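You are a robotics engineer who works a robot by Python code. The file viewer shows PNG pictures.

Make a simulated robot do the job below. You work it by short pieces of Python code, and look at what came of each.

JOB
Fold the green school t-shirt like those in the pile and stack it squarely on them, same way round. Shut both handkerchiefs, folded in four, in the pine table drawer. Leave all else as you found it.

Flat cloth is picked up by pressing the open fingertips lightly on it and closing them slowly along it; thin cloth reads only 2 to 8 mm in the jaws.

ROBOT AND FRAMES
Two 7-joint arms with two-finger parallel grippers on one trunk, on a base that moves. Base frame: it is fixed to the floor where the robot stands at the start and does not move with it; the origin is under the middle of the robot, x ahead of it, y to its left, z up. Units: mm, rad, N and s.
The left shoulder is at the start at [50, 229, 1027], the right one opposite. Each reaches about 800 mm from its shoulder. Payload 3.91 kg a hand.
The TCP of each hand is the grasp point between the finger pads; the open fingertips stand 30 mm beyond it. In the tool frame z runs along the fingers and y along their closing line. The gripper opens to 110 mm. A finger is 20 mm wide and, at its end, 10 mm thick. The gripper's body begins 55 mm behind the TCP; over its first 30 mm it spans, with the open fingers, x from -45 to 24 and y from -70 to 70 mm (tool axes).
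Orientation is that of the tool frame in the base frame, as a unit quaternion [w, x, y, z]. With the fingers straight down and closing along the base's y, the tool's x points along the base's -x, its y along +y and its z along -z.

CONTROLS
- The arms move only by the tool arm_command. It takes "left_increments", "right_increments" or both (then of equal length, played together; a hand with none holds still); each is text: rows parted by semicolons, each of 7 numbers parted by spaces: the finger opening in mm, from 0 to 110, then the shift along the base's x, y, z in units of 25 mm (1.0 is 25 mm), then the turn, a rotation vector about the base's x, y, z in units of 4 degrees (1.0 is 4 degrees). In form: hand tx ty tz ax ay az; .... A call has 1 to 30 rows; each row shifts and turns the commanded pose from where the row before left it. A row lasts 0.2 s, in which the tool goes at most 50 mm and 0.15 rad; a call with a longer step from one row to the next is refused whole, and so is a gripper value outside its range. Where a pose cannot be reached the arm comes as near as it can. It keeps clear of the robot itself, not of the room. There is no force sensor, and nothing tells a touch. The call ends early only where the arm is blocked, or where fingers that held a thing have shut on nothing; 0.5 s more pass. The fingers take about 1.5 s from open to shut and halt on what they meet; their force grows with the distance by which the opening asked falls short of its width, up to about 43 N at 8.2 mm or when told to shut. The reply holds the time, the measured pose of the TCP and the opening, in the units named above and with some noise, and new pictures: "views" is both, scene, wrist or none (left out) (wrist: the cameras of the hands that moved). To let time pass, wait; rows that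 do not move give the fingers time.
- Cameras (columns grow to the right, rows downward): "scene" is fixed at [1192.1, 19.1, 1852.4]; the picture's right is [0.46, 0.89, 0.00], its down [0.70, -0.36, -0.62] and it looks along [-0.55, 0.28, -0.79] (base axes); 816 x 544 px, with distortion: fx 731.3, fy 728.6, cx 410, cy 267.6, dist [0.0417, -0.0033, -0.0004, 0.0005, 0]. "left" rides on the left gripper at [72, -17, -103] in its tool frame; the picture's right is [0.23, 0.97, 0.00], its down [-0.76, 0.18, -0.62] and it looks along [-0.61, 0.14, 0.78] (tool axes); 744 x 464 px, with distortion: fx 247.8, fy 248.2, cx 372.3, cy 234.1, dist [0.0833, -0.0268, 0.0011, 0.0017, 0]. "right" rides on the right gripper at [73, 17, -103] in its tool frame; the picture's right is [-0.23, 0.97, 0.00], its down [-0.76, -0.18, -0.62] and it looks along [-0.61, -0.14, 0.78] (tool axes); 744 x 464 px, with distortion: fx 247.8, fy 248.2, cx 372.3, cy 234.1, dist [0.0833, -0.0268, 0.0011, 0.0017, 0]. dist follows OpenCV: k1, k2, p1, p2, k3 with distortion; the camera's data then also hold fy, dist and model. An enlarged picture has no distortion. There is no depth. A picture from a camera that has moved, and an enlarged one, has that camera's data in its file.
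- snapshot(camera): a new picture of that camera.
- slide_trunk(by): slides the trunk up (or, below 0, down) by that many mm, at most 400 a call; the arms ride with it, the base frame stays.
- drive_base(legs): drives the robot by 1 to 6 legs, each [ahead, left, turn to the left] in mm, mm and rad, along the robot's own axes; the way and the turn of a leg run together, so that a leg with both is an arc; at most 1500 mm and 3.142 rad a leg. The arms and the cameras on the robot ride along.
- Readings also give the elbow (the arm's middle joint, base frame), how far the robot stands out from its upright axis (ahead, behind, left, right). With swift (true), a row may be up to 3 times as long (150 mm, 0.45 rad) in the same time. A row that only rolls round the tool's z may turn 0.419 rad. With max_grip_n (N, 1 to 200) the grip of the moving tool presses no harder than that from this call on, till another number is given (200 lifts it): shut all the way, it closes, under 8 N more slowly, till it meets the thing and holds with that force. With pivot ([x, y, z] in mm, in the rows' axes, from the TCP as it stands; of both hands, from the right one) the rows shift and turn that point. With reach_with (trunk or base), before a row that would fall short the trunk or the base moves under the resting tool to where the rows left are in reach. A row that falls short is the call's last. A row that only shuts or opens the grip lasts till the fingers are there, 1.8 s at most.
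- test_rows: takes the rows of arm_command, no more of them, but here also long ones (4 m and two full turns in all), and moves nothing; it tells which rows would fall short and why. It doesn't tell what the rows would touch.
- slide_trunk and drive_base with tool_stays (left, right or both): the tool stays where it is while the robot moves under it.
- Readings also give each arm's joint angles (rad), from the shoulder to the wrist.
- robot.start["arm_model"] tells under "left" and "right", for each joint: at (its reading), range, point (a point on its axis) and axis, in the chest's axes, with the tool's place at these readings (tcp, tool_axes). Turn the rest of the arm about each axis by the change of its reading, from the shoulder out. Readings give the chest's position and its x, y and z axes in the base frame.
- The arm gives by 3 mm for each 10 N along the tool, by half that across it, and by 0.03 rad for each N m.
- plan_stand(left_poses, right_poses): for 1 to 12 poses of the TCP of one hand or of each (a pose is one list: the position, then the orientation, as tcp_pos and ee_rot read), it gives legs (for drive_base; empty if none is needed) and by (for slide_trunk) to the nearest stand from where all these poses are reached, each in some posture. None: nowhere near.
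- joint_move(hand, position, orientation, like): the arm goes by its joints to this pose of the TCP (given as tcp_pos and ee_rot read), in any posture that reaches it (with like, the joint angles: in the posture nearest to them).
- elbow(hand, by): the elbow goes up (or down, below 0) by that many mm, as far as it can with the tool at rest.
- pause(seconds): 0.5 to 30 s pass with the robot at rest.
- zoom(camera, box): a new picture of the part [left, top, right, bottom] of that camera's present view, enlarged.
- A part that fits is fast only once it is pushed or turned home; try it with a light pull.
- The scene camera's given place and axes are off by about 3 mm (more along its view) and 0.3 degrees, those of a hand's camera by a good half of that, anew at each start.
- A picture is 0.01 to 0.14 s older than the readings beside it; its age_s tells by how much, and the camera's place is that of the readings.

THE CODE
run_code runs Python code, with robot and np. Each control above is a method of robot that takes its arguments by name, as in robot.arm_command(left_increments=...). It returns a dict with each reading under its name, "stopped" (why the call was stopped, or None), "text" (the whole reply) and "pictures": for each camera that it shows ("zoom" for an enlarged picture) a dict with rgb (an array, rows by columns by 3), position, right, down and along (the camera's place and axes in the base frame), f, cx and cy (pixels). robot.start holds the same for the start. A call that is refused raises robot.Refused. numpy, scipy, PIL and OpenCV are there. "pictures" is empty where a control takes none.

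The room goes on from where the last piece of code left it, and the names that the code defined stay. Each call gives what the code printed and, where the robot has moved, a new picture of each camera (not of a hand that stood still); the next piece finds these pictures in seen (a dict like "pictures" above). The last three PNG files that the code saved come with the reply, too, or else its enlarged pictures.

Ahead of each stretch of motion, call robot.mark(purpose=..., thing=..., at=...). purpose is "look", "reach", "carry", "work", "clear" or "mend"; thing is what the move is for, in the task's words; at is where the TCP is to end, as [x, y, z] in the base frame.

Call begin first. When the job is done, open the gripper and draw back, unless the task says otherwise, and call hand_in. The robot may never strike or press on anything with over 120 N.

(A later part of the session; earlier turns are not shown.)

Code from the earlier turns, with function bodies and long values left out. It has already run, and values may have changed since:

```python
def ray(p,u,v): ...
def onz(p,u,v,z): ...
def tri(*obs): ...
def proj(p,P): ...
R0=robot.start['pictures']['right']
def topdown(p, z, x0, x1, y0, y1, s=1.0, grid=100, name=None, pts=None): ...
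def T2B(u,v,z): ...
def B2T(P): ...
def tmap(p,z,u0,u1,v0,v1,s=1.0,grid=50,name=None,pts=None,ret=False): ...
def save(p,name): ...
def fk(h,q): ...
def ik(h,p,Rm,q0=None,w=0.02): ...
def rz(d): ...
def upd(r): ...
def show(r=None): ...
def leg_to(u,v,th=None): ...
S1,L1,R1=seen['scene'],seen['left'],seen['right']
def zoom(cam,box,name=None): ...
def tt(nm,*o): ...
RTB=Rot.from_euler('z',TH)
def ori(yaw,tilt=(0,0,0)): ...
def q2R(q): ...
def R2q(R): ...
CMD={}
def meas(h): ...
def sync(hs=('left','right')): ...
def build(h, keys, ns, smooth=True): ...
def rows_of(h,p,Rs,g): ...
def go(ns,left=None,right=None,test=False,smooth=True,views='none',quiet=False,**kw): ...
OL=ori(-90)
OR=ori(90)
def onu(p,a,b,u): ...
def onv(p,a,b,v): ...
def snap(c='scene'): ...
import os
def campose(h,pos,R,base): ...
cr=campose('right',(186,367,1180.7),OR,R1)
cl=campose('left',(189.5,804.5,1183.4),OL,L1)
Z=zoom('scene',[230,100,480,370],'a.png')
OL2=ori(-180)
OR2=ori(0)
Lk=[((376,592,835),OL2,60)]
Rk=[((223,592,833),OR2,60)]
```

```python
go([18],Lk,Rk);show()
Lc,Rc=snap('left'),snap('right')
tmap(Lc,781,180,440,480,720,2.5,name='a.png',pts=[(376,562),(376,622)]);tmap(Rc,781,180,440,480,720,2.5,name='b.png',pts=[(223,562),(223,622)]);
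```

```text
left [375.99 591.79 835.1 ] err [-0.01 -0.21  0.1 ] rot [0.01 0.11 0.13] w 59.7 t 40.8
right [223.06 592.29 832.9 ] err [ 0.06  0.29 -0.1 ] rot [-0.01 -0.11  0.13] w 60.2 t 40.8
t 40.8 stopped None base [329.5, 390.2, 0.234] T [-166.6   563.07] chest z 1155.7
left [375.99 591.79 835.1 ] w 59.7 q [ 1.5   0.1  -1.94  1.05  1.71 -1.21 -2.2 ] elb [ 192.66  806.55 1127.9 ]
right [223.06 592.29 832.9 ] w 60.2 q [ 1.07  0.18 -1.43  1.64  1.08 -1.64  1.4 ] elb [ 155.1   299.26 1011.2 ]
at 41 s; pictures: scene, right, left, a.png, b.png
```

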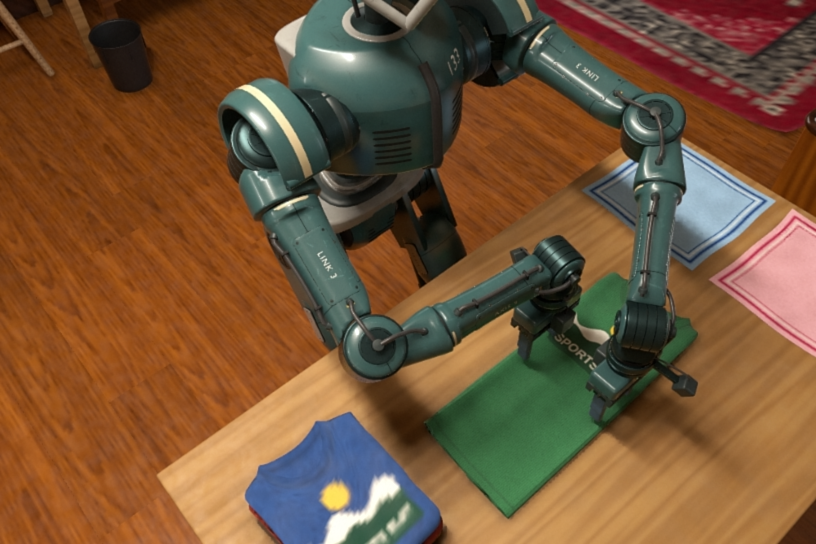

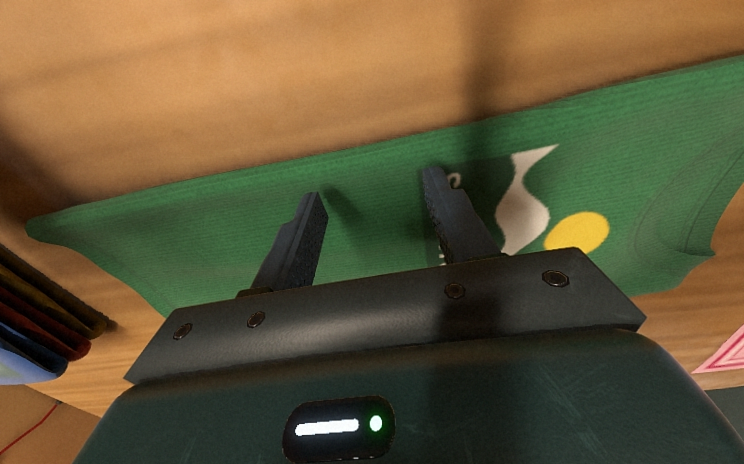

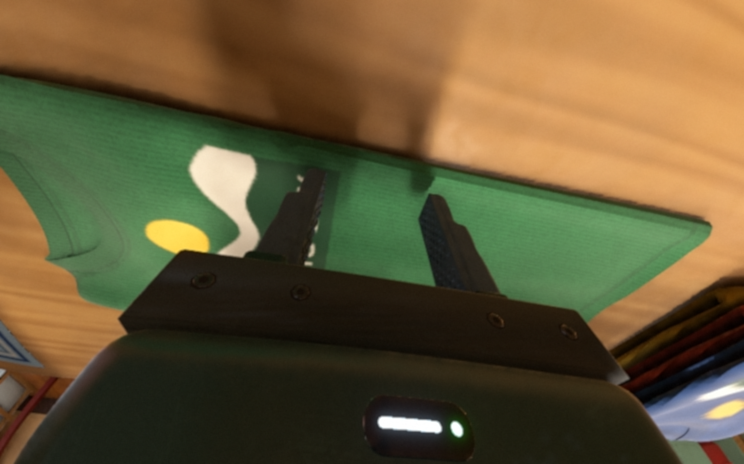

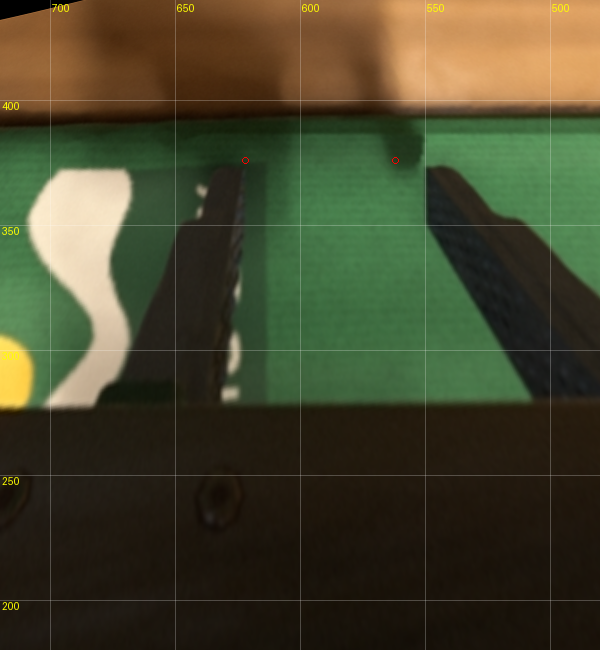

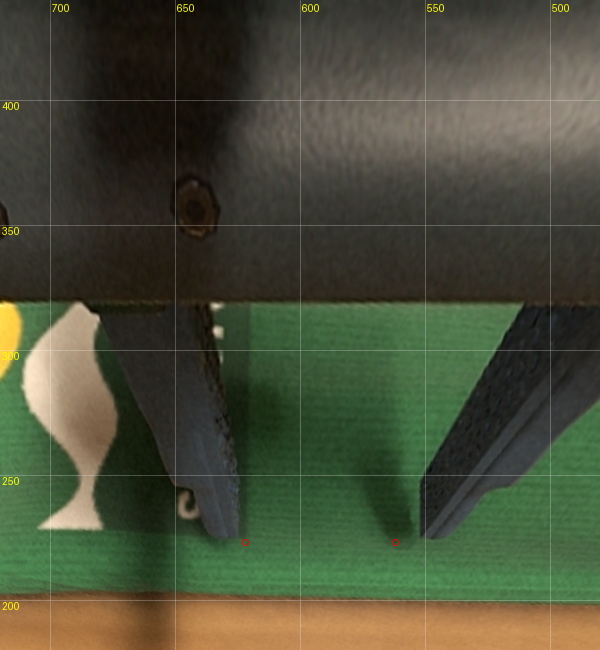

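```python
go([5],[((373,585,806),)],[((223,590,804),)])
```

```text
left [374.01 585.68 810.9 ] err [1.01 0.68 4.9 ] rot [-0.03 -0.23  0.36] w 59.5 t 42.1
right [223.23 589.99 807.3 ] err [ 0.23 -0.01  3.3 ] rot [ 0.19 -0.37  0.13] w 60.2 t 42.1
at 42 s; pictures: scene, right, left
```

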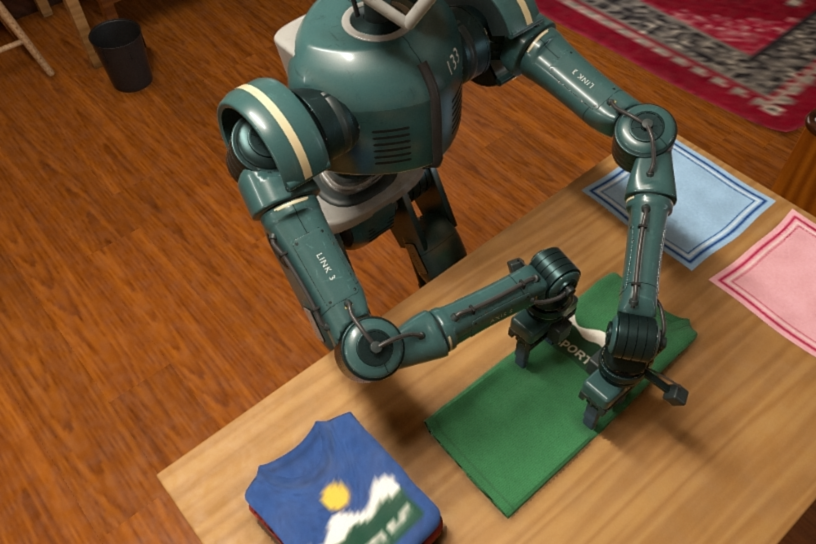

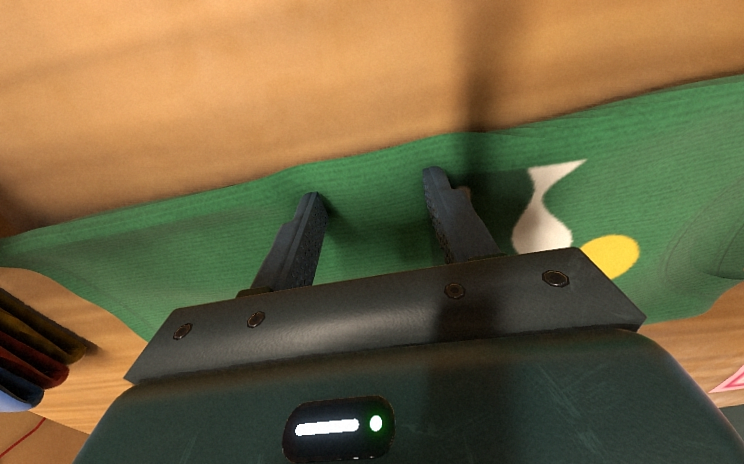

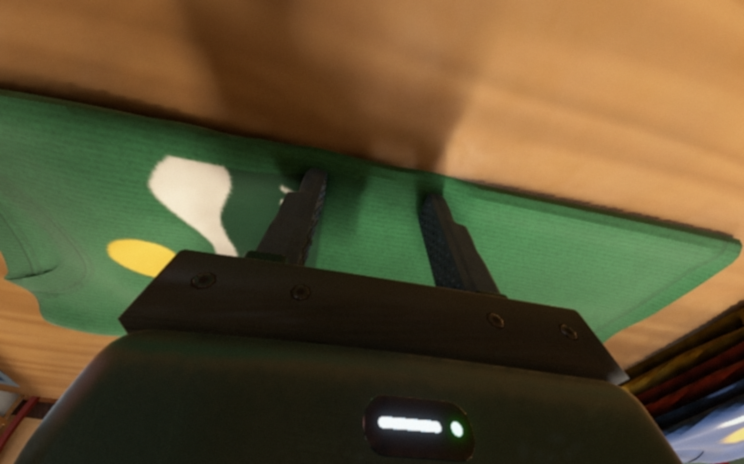

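```python
robot.mark(purpose='work',thing='green school t-shirt',at=T2B(373,585,810).tolist())
go([12,2],[((373,585,807.5),None,0),(None,)],[((223,590,804.3),None,0),(None,)])
zoom('right',[280,110,480,270],'a.png');zoom('left',[270,110,470,270],'b.png');zoom('scene',[400,240,730,540],'c.png');
```

```text
left [373.66 584.22 811.4 ] err [ 0.66 -0.78  3.9 ] rot [-0.24 -0.09  0.25] w 7.8 t 52.1
right [223.03 590.45 807.7 ] err [0.03 0.45 3.4 ] rot [-0.04 -0.34 -0.09] w 8.6 t 52.1
at 52 s; pictures: scene, right, left, a.png, b.png, c.png
```

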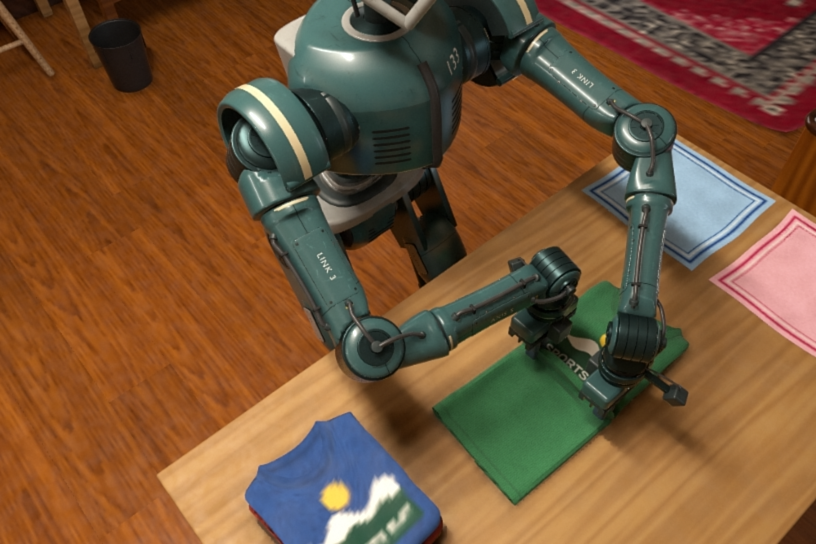

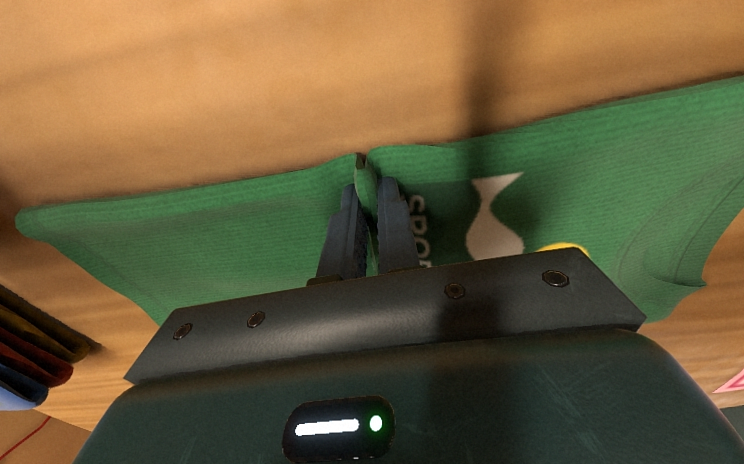

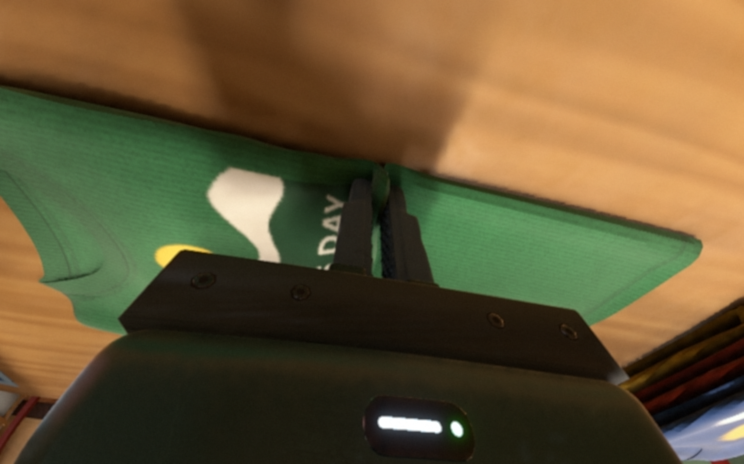

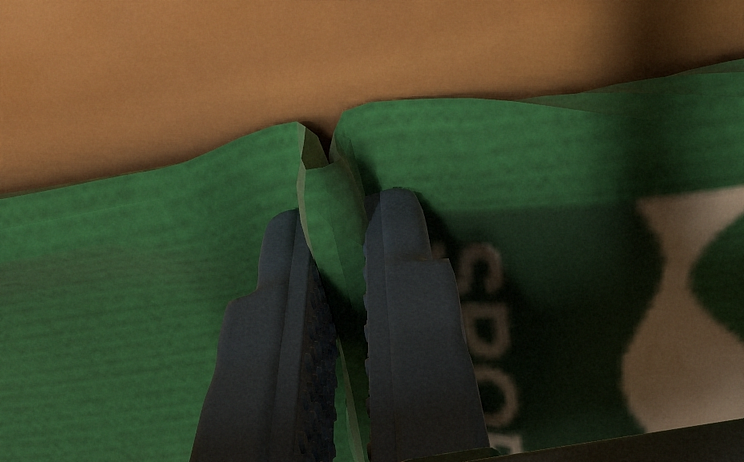

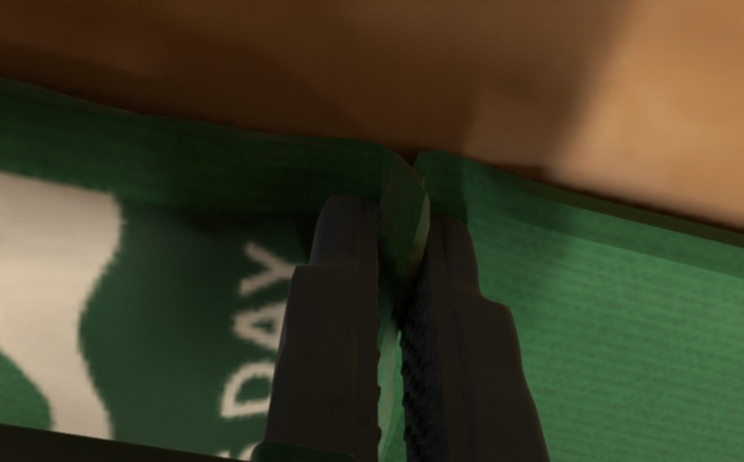

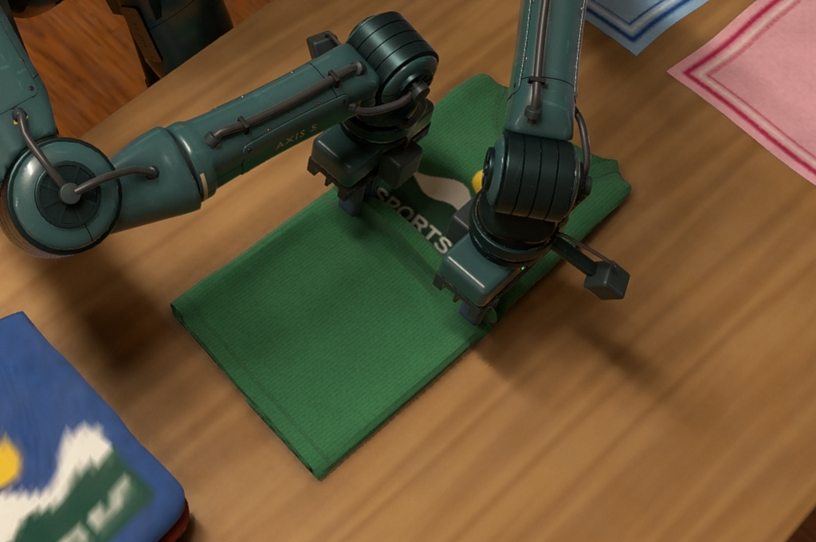

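```python
robot.mark(purpose='carry',thing='green school t-shirt',at=T2B(360,587,1075).tolist())
Lk=[((373,585,900),),((360,586,1078),)];Rk=[((222.5,590,897),),((209,589,1075),)]
go([6,8],Lk,Rk,test=True)
go([6,8],Lk,Rk)
zoom('scene',[400,200,730,500],'c.png');
```

```text
every row is in reach
left [ 360.32  586.1  1078.4 ] err [0.32 0.1  0.4 ] rot [-0.33  0.15 -0.21] w 7.4 t 55.4
right [ 209.27  588.82 1075.  ] err [ 0.27 -0.18  0.  ] rot [-0.09  0.24  0.13] w 8.2 t 55.4
at 56 s; pictures: scene, right, left, c.png
```

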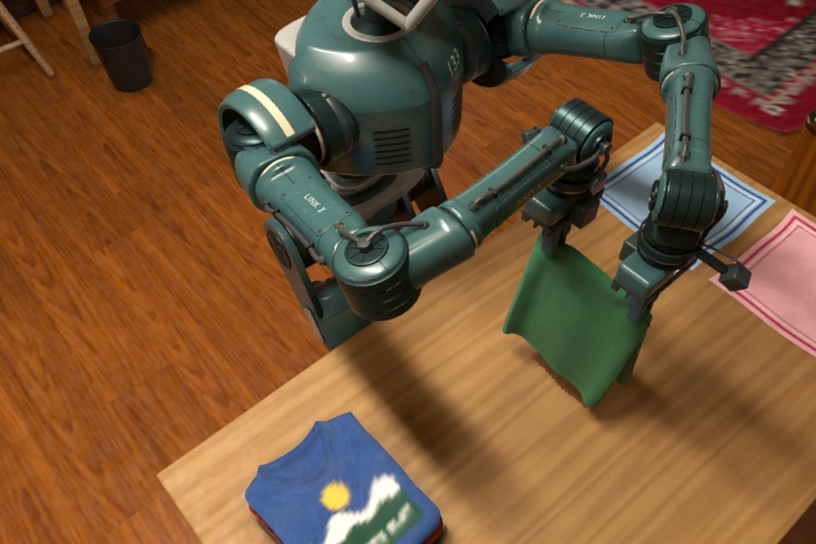

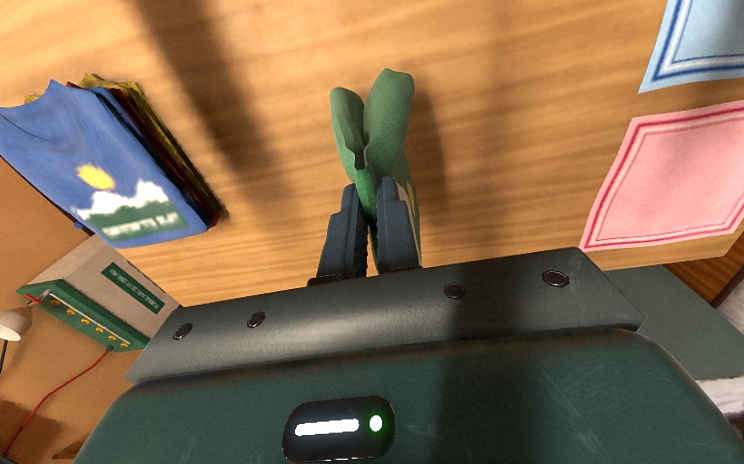

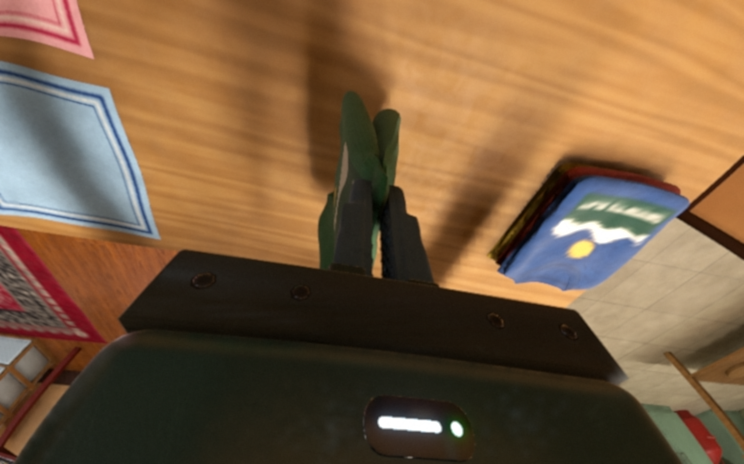

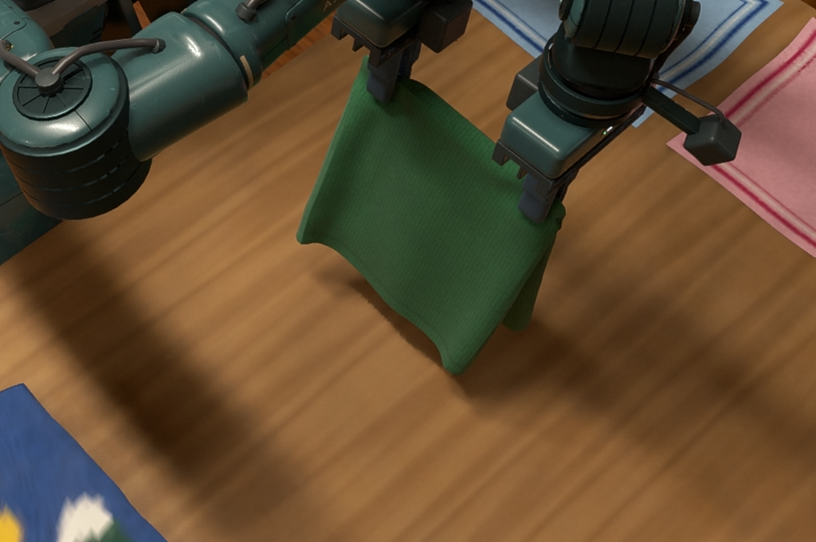

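```python
def ease(n):
    t=np.arange(1,n+1)/n
    a=0.3  # trapezoid speed
    s=np.where(t<a,t*t/(2*a*(1-a)),np.where(t>1-a,1-(1-t)**2/(2*a*(1-a)),(t-a/2)/(1-a)))
    return s
def rigid(n,c1,dyaw):
    pl,pr=CMD['left'][0],CMD['right'][0];c0=(pl+pr)/2;K={'left':[],'right':[]}
    for s in ease(n):
        R=rz(dyaw*s);c=c0+(np.array(c1)-c0)*s
        for h in K: K[h].append((c+R.apply(CMD[h][0]-c0),R*CMD[h][1]))
    return [1]*n,K['left'],K['right']
ns,Lk,Rk=rigid(17,(125,540,1112),90)
print(Lk[-1][0],Rk[-1][0])
go(ns,Lk,Rk,test=True,smooth=False);
```

```text
[ 126.5  615.5 1113.5] [ 123.5  464.5 1110.5]
every row is in reach
at 57 s; pictures: scene
```

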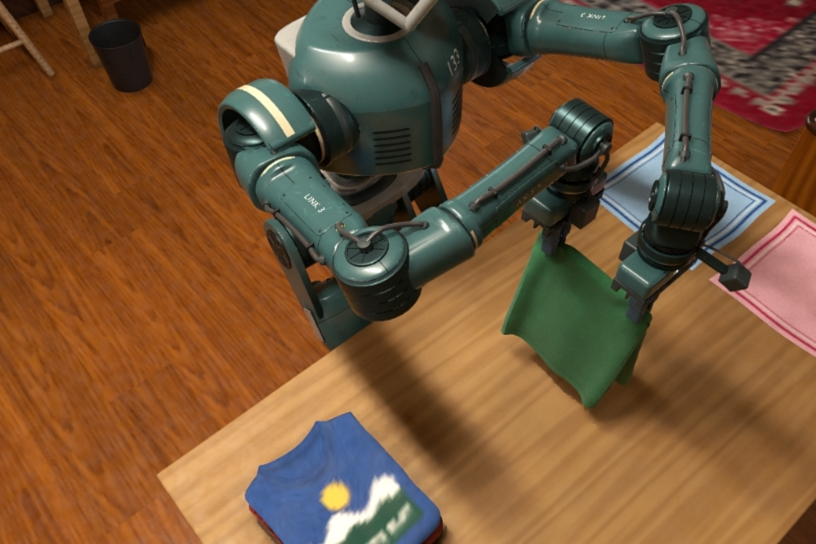

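```python
for a,b in ((185,243),(100,330),(20,420),(230,270)): print(B2T(onz(R0,a,b,0)))
robot.mark(purpose='carry',thing='green school t-shirt',at=T2B(125,250,1113).tolist())
go(ns,Lk,Rk,smooth=False);show()
```

```text
[   49.02 -1037.92     0.  ]
[  346.08 -2225.36     0.  ]
[ 1050.3  -5022.34     0.  ]
[ 307.25 -991.04    0.  ]
left [ 126.47  615.33 1114.3 ] err [-0.03 -0.17  0.8 ] rot [ 0.05 -0.25 -0.14] w 7.4 t 60.4
right [ 123.82  464.57 1110.2 ] err [ 0.32  0.07 -0.3 ] rot [-0.02 -0.16 -0.3 ] w 7.8 t 60.4
t 60.4 stopped None base [329.5, 390.2, 0.234] T [-166.6   563.07] chest z 1156.3
left [ 126.47  615.33 1114.3 ] w 7.4 q [ 2.37  0.45 -1.82  2.11  2.25 -1.34 -0.07] elb [  88.76  908.6  1359.1 ]
right [ 123.82  464.57 1110.2 ] w 7.8 q [ 1.82  0.61 -1.27  2.21  2.   -1.79  0.12] elb [ 139.22  173.48 1227.  ]
at 61 s; pictures: scene, right, left
```

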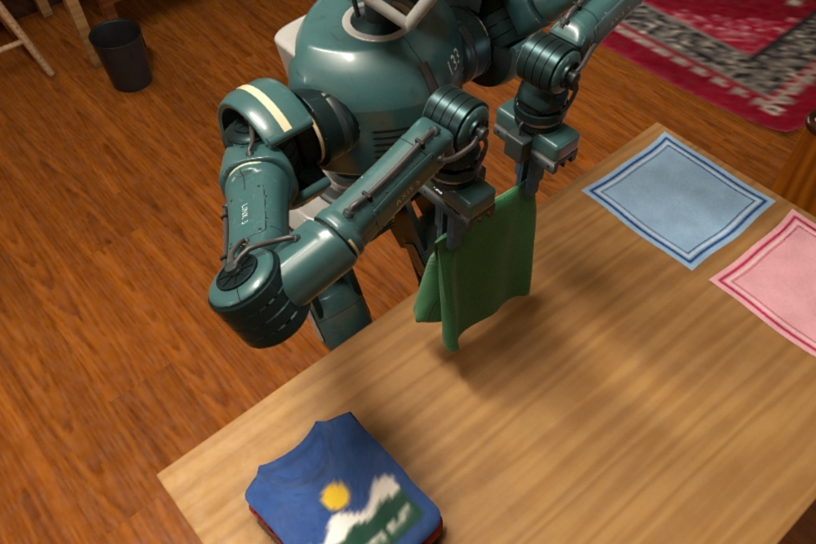

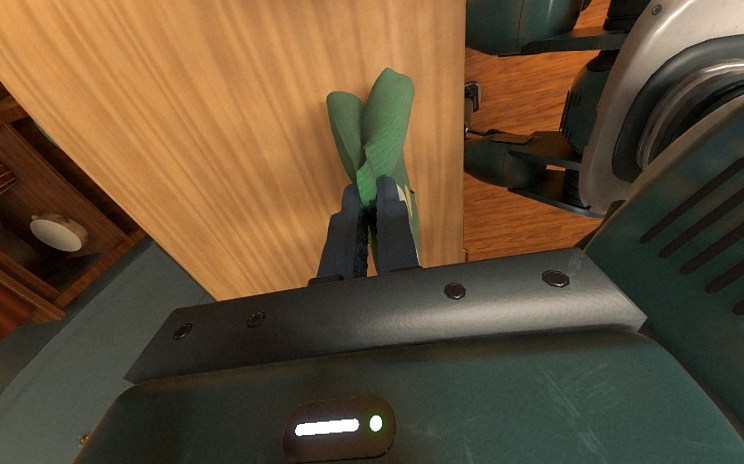

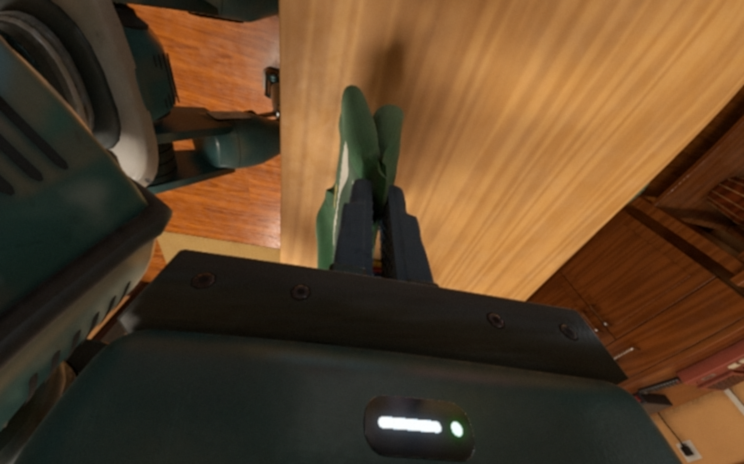

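```python
r=upd(robot.drive_base(legs=[leg_to(-168,196)]));sync();show()
Z=zoom('scene',[180,250,500,544],'c.png')
```

```text
t 68.2 stopped stopped in leg 1: the robot was blocked (the scanner: something stands in the base's way); the commanded pose is now the measured one base [390.7, 123.8, 0.245] T [-169.44  289.74] chest z 1156.5
left [ 126.5   343.68 1114.2 ] w 7.4 q [ 2.37  0.44 -1.82  2.11  2.25 -1.35 -0.08] elb [  86.12  636.57 1359.  ]
right [ 124.43  192.78 1110.3 ] w 7.8 q [ 1.82  0.61 -1.27  2.22  2.01 -1.79  0.12] elb [ 142.96  -97.73 1227.  ]
at 68 s; pictures: scene, right, left, c.png
```

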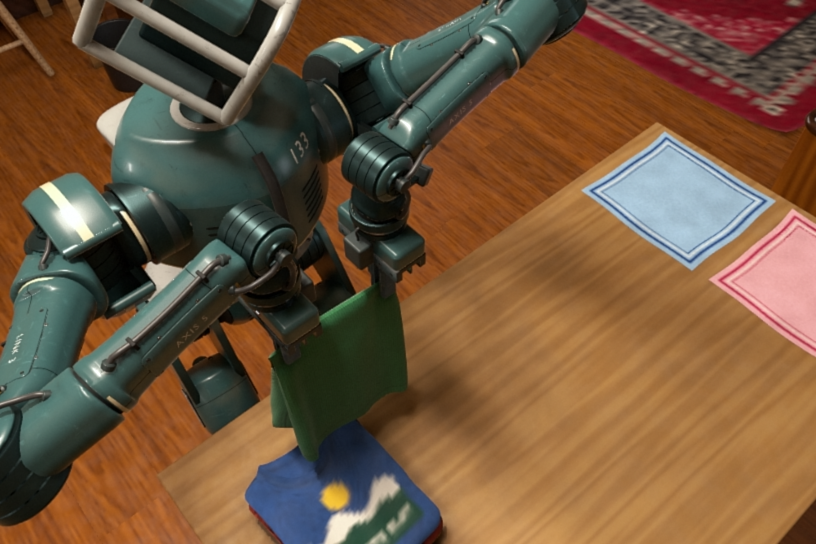

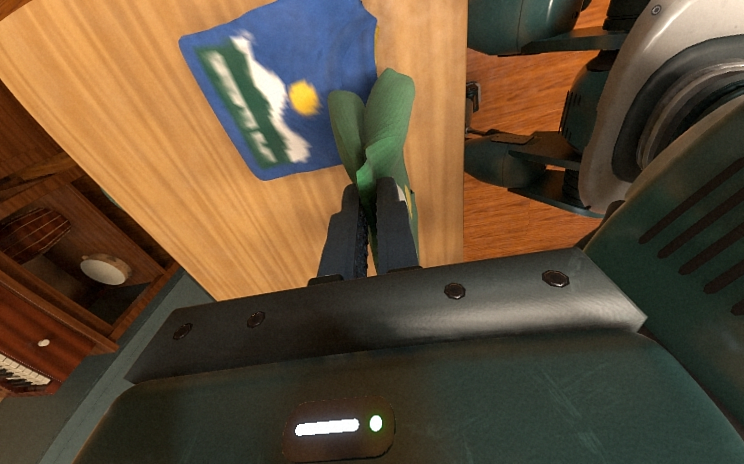

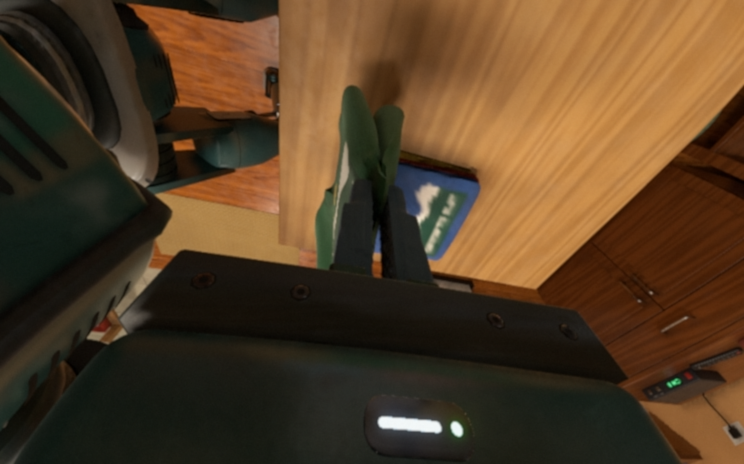

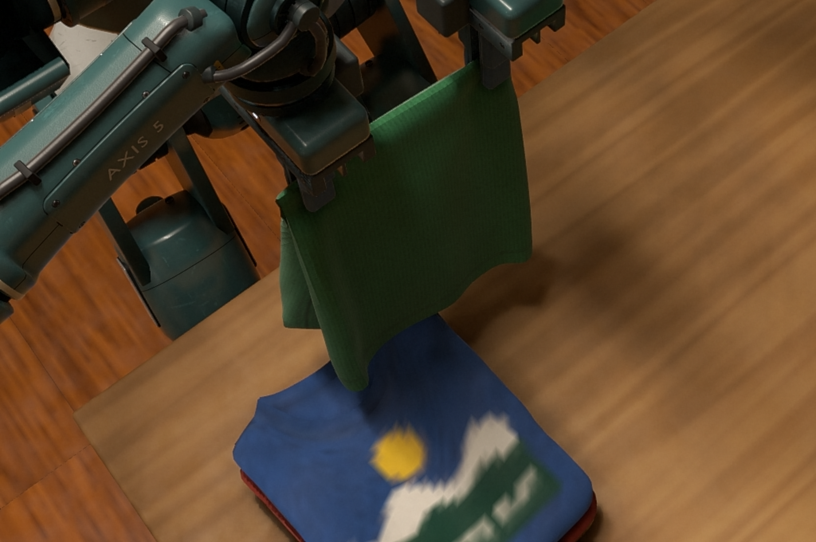

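```python
Rc,Lc,S=snap('right'),snap('left'),snap('scene')
tmap(Rc,822,60,400,40,340,2.5,name='a.png');
tt('hemR corner',(Z,356,390),(Rc,335,92))
tt('hemL corner',(Z,531,260),(Lc,398,107))
tt('shoulder R',(Z,285,326),(Rc,388,69))
tt('sun',(Z,398,455),(Rc,303,97))
tt('print corner',(Z,559,488),(Rc,257,168))
print('fingers by scene', onz(Z,318,209,1081),B2T(onz(Z,318,209,1081)),B2T(onz(Z,498,86,1085)))
```

```text
hemR corner [168.8  171.46 848.01] [3.6 3.6]
hemL corner [166.78 350.98 843.2 ] [5.2 5.2]
shoulder R [ 99.18 158.54 872.  ] [1.7 1.7]
sun [220.02 171.12 815.15] [2.7 2.7]
print corner [326.69 245.95 831.7 ] [1.8 1.8]
fingers by scene [ 722.52  101.1  1081.  ] [ 147.86  190.02 1081.  ] [ 151.49  341.53 1085.  ]
at 68 s; pictures: a.png
```

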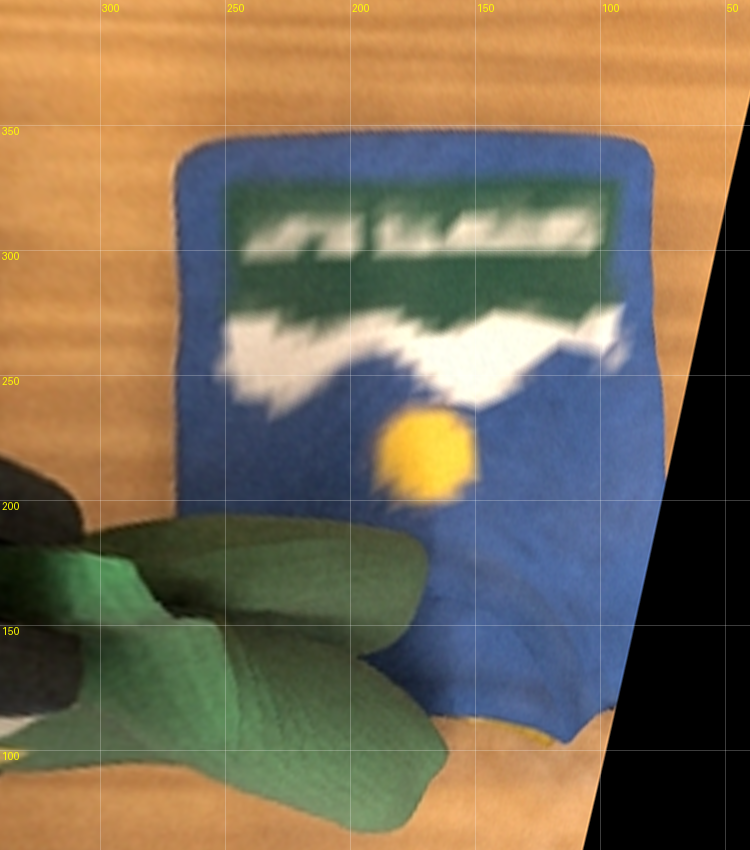

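```python
def pair(u,v,z,t): return ((u+1,v+75.5,z+1.5),ori(-90,(0,t,0))),((u-1,v-75.5,z-1.5),ori(90,(0,t,0)))
def gopair(ns,pts,**k):
    K=[pair(*p) for p in pts];return go(ns,[a for a,b in K],[b for a,b in K],**k)
robot.mark(purpose='carry',thing='green school t-shirt',at=T2B(333,252,868).tolist())
gopair([8,6,8,8],[(100,177,1098,20),(160,177,1055,20),(250,177,965,20),(333,177,868,20)],test=True)
gopair([8],[(100,177,1098,20)])
Z=zoom('scene',[150,250,470,544],'c.png')
```

```text
every row is in reach
left [ 100.26  252.18 1099.7 ] err [-0.74 -0.32  0.2 ] rot [-0.06 -0.06 -0.24] w 7.2 t 70.2
right [  99.11  101.67 1095.7 ] err [ 0.11  0.17 -0.8 ] rot [-0.03 -0.07 -0.08] w 7.6 t 70.2
at 71 s; pictures: scene, right, left, c.png
```

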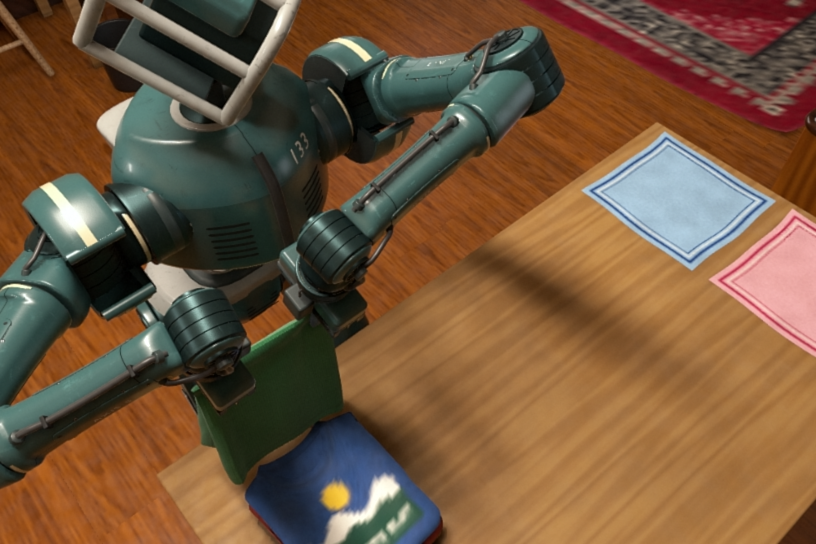

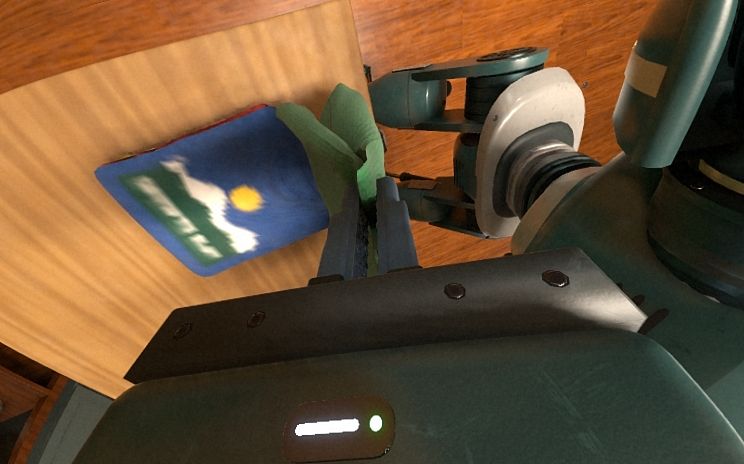

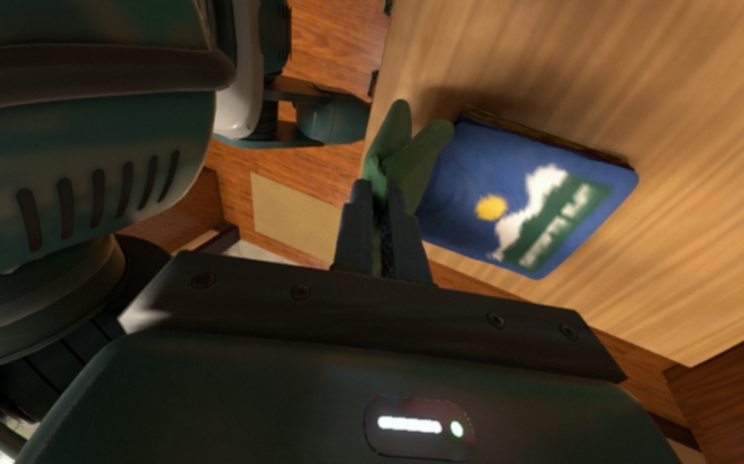

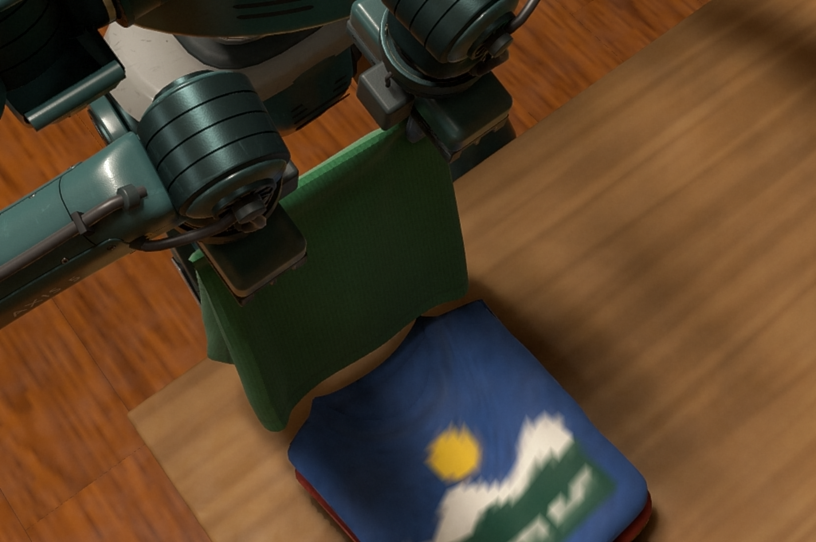

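```python
Rc,Lc=snap('right'),snap('left')
for z in (850,862):
    print(z,'hemR',B2T(onz(Z,277,430,z)),B2T(onz(Rc,279,106,z)),'hemL',B2T(onz(Z,467,293,z)),B2T(onz(Lc,452,125,z)),'mid',B2T(onz(Z,370,347,z)),'shR',B2T(onz(Z,209,359,z)),B2T(onz(Rc,339,84,z)),'shL',B2T(onz(Lc,402,100,z)))
tt('hemR',(Z,277,430),(Rc,279,106));tt('hemL',(Z,467,293),(Lc,452,125))
```

```text
850 hemR [128.47  78.26 850.  ] [122.16  70.73 850.  ] hemL [132.3  258.98 850.  ] [118.69 258.76 850.  ] mid [119.17 171.56 850.  ] shR [ 43.9   69.37 850.  ] [ 46.02  68.1  850.  ] shL [ 48.93 267.92 850.  ]
862 hemR [133.94  77.33 862.  ] [122.02  69.31 862.  ] hemL [137.72 255.89 862.  ] [118.75 261.   862.  ] mid [124.75 169.51 862.  ] shR [ 50.38  68.54 862.  ] [ 48.5   66.77 862.  ] shL [ 51.38 269.86 862.  ]
hemR [122.06  75.98 834.88] [3.5 3.5]
hemL [122.   259.53 835.36] [4.8 4.8]
at 71 s; pictures: none, as the robot has not moved
```

```python
gopair([3,5,7],[(106,183,1068,20),(158,183,1043,20),(243,181,958,20)])
Z=zoom('scene',[180,300,500,544],'c.png')
```

```text
left [243.64 256.04 958.7 ] err [-0.36 -0.46 -0.8 ] rot [-0.02 -0.08 -0.02] w 7.2 t 74.7
right [242.05 105.84 955.7 ] err [ 0.05  0.34 -0.8 ] rot [ 0.24  0.14 -0.13] w 7.6 t 74.7
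at 75 s; pictures: scene, right, left, c.png
```

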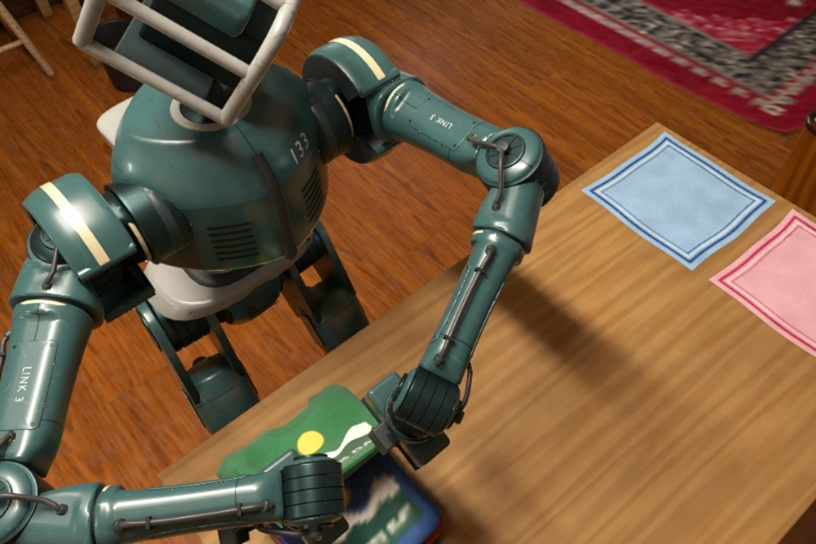

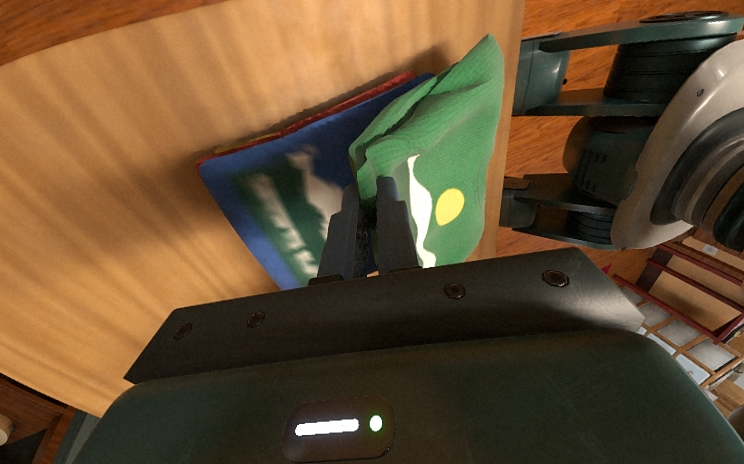

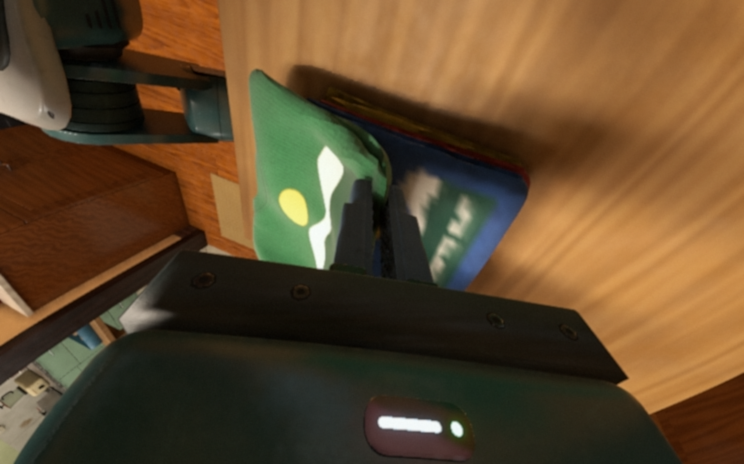

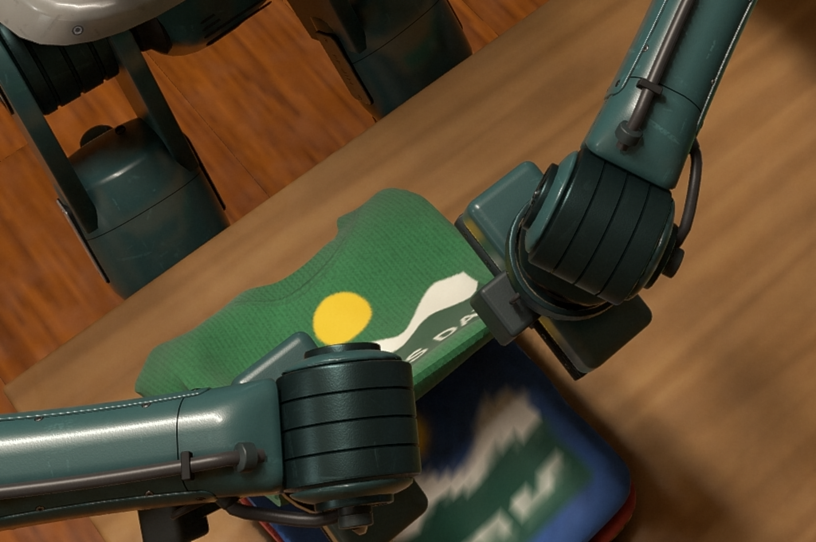

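```python
zoom('right',[320,20,530,200],'a.png')
gopair([5,4],[(298,179,905,20),(326,178,876,20)])
Z=zoom('scene',[200,330,480,544],'c.png');zoom('right',[260,20,560,230],'b.png');
```

```text
left [326.28 252.81 878.9 ] err [-0.72 -0.69  1.4 ] rot [-0.14  0.11  0.1 ] w 7.4 t 77.9
right [324.39 103.09 875.6 ] err [-0.61  0.59  1.1 ] rot [ 0.41  0.28 -0.16] w 8.0 t 77.9
at 78 s; pictures: scene, right, left, a.png, c.png, b.png
```

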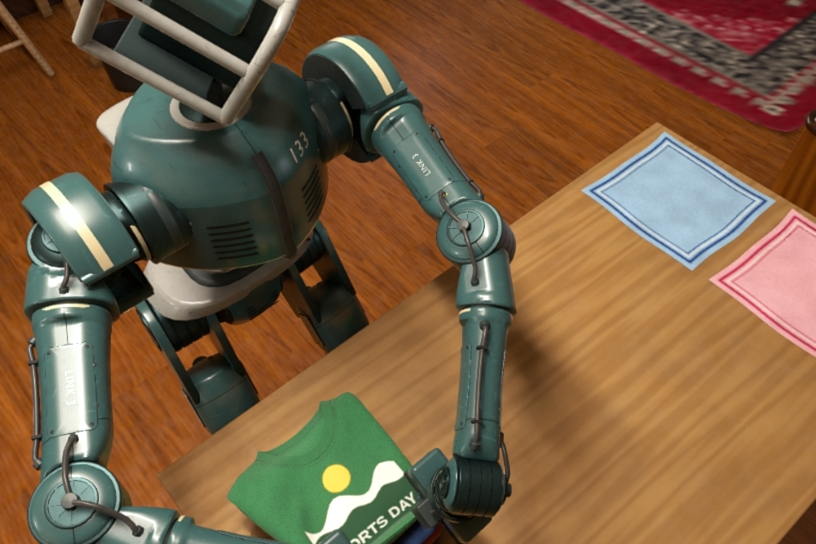

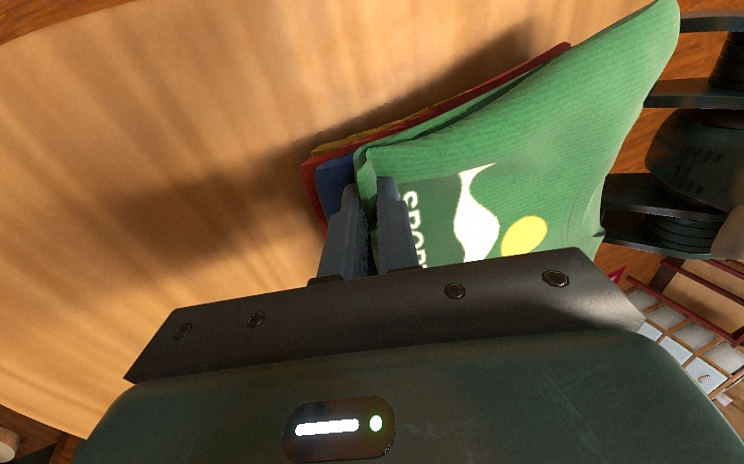

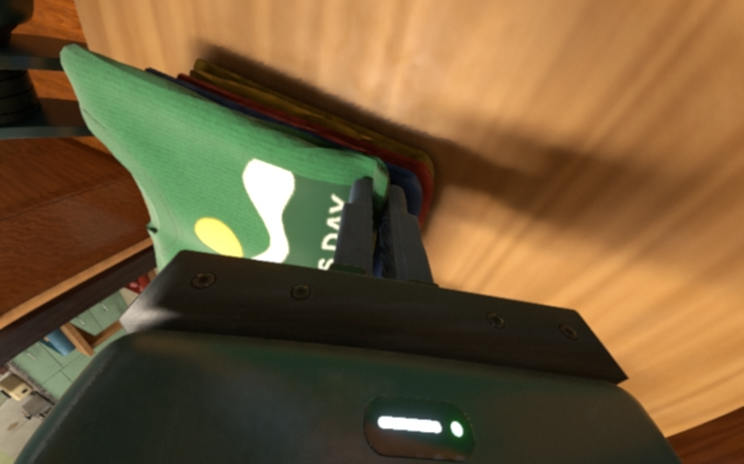

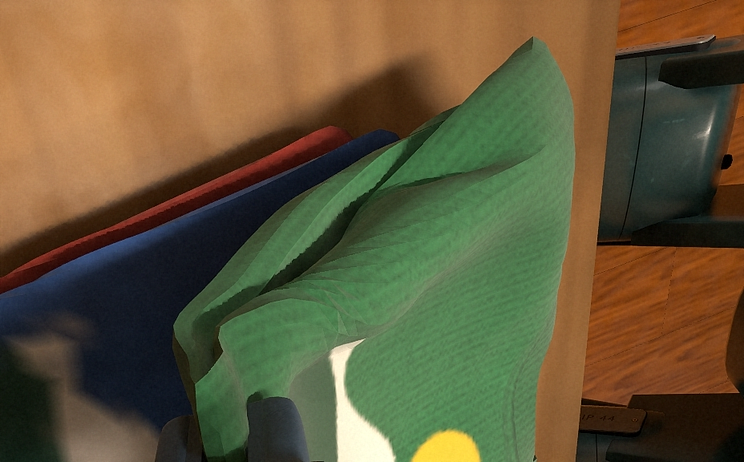

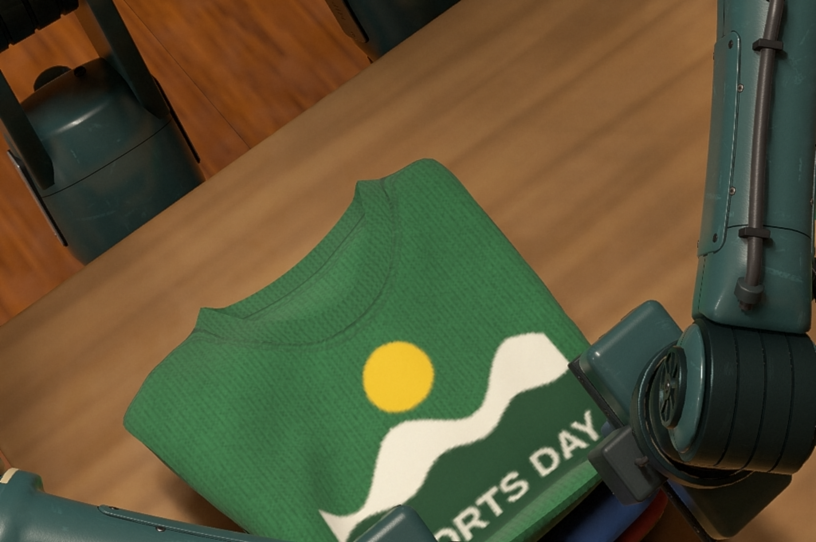

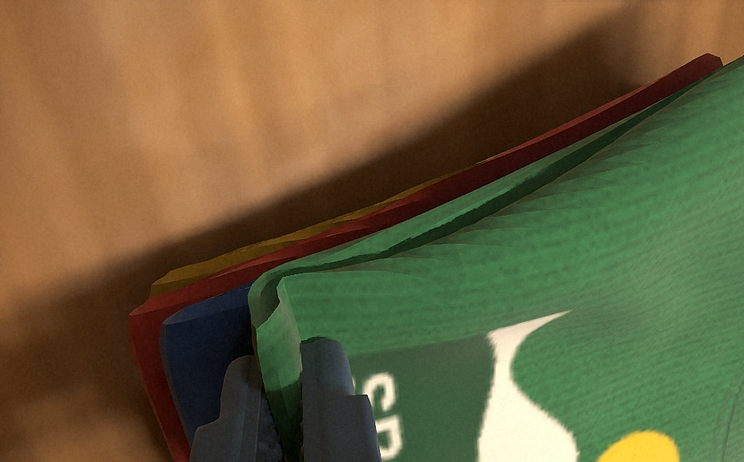

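```python
Rc,Lc=snap('right'),snap('left')
tt('sun',(Z,398,377),(Rc,523,235),(Lc,219,238))
tt('shL',(Z,432,160),(Lc,66,48))
tt('shR',(Z,124,424),(Rc,672,0))
tt('colL',(Z,202,308),(Lc,148,227))
tt('colR',(Z,357,181),(Rc,605,232))
tmap(Z,850,60,400,40,340,2.5,name='a.png',pts=[(220+2,175),(108,118),(108,223),(130,75),(130,272)]);
```

```text
sun [215.51 178.33 867.64] [5.5 4.5 3. ]
shL [128.31 276.88 869.28] [1.2 1.2]
shR [141.04  55.27 862.11] [0.7 0.7]
colL [107.9  125.43 852.58] [0.3 0.3]
colR [100.55 238.71 853.58] [1.9 1.9]
at 78 s; pictures: a.png
```

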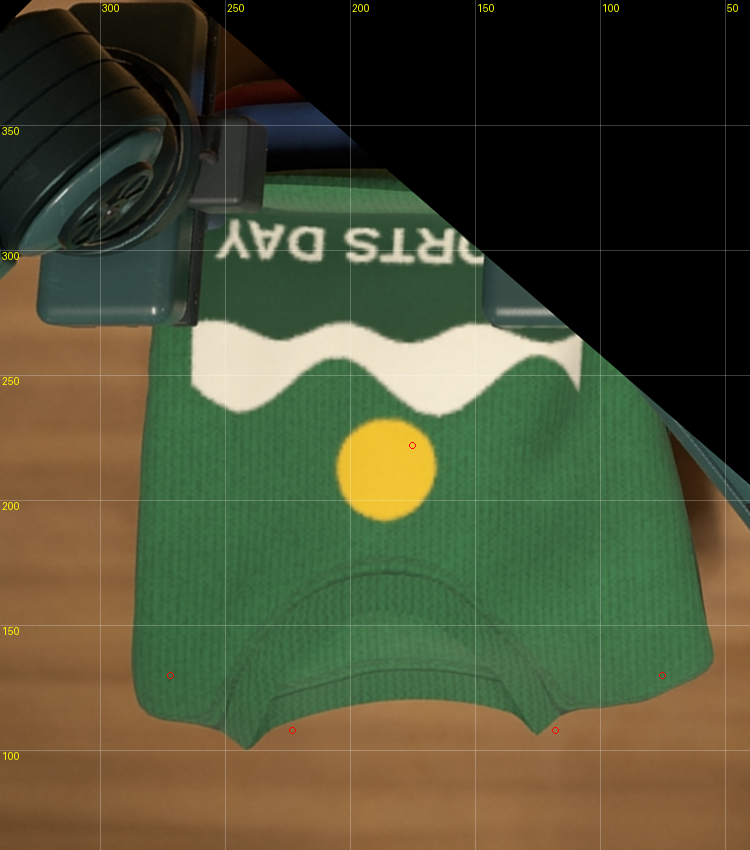

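```python
zoom('left',[40,20,300,200],'a.png');zoom('right',[480,0,744,170],'b.png');zoom('scene',[215,380,375,544],'c.png');
```

```text
at 78 s; pictures: a.png, b.png, c.png
```

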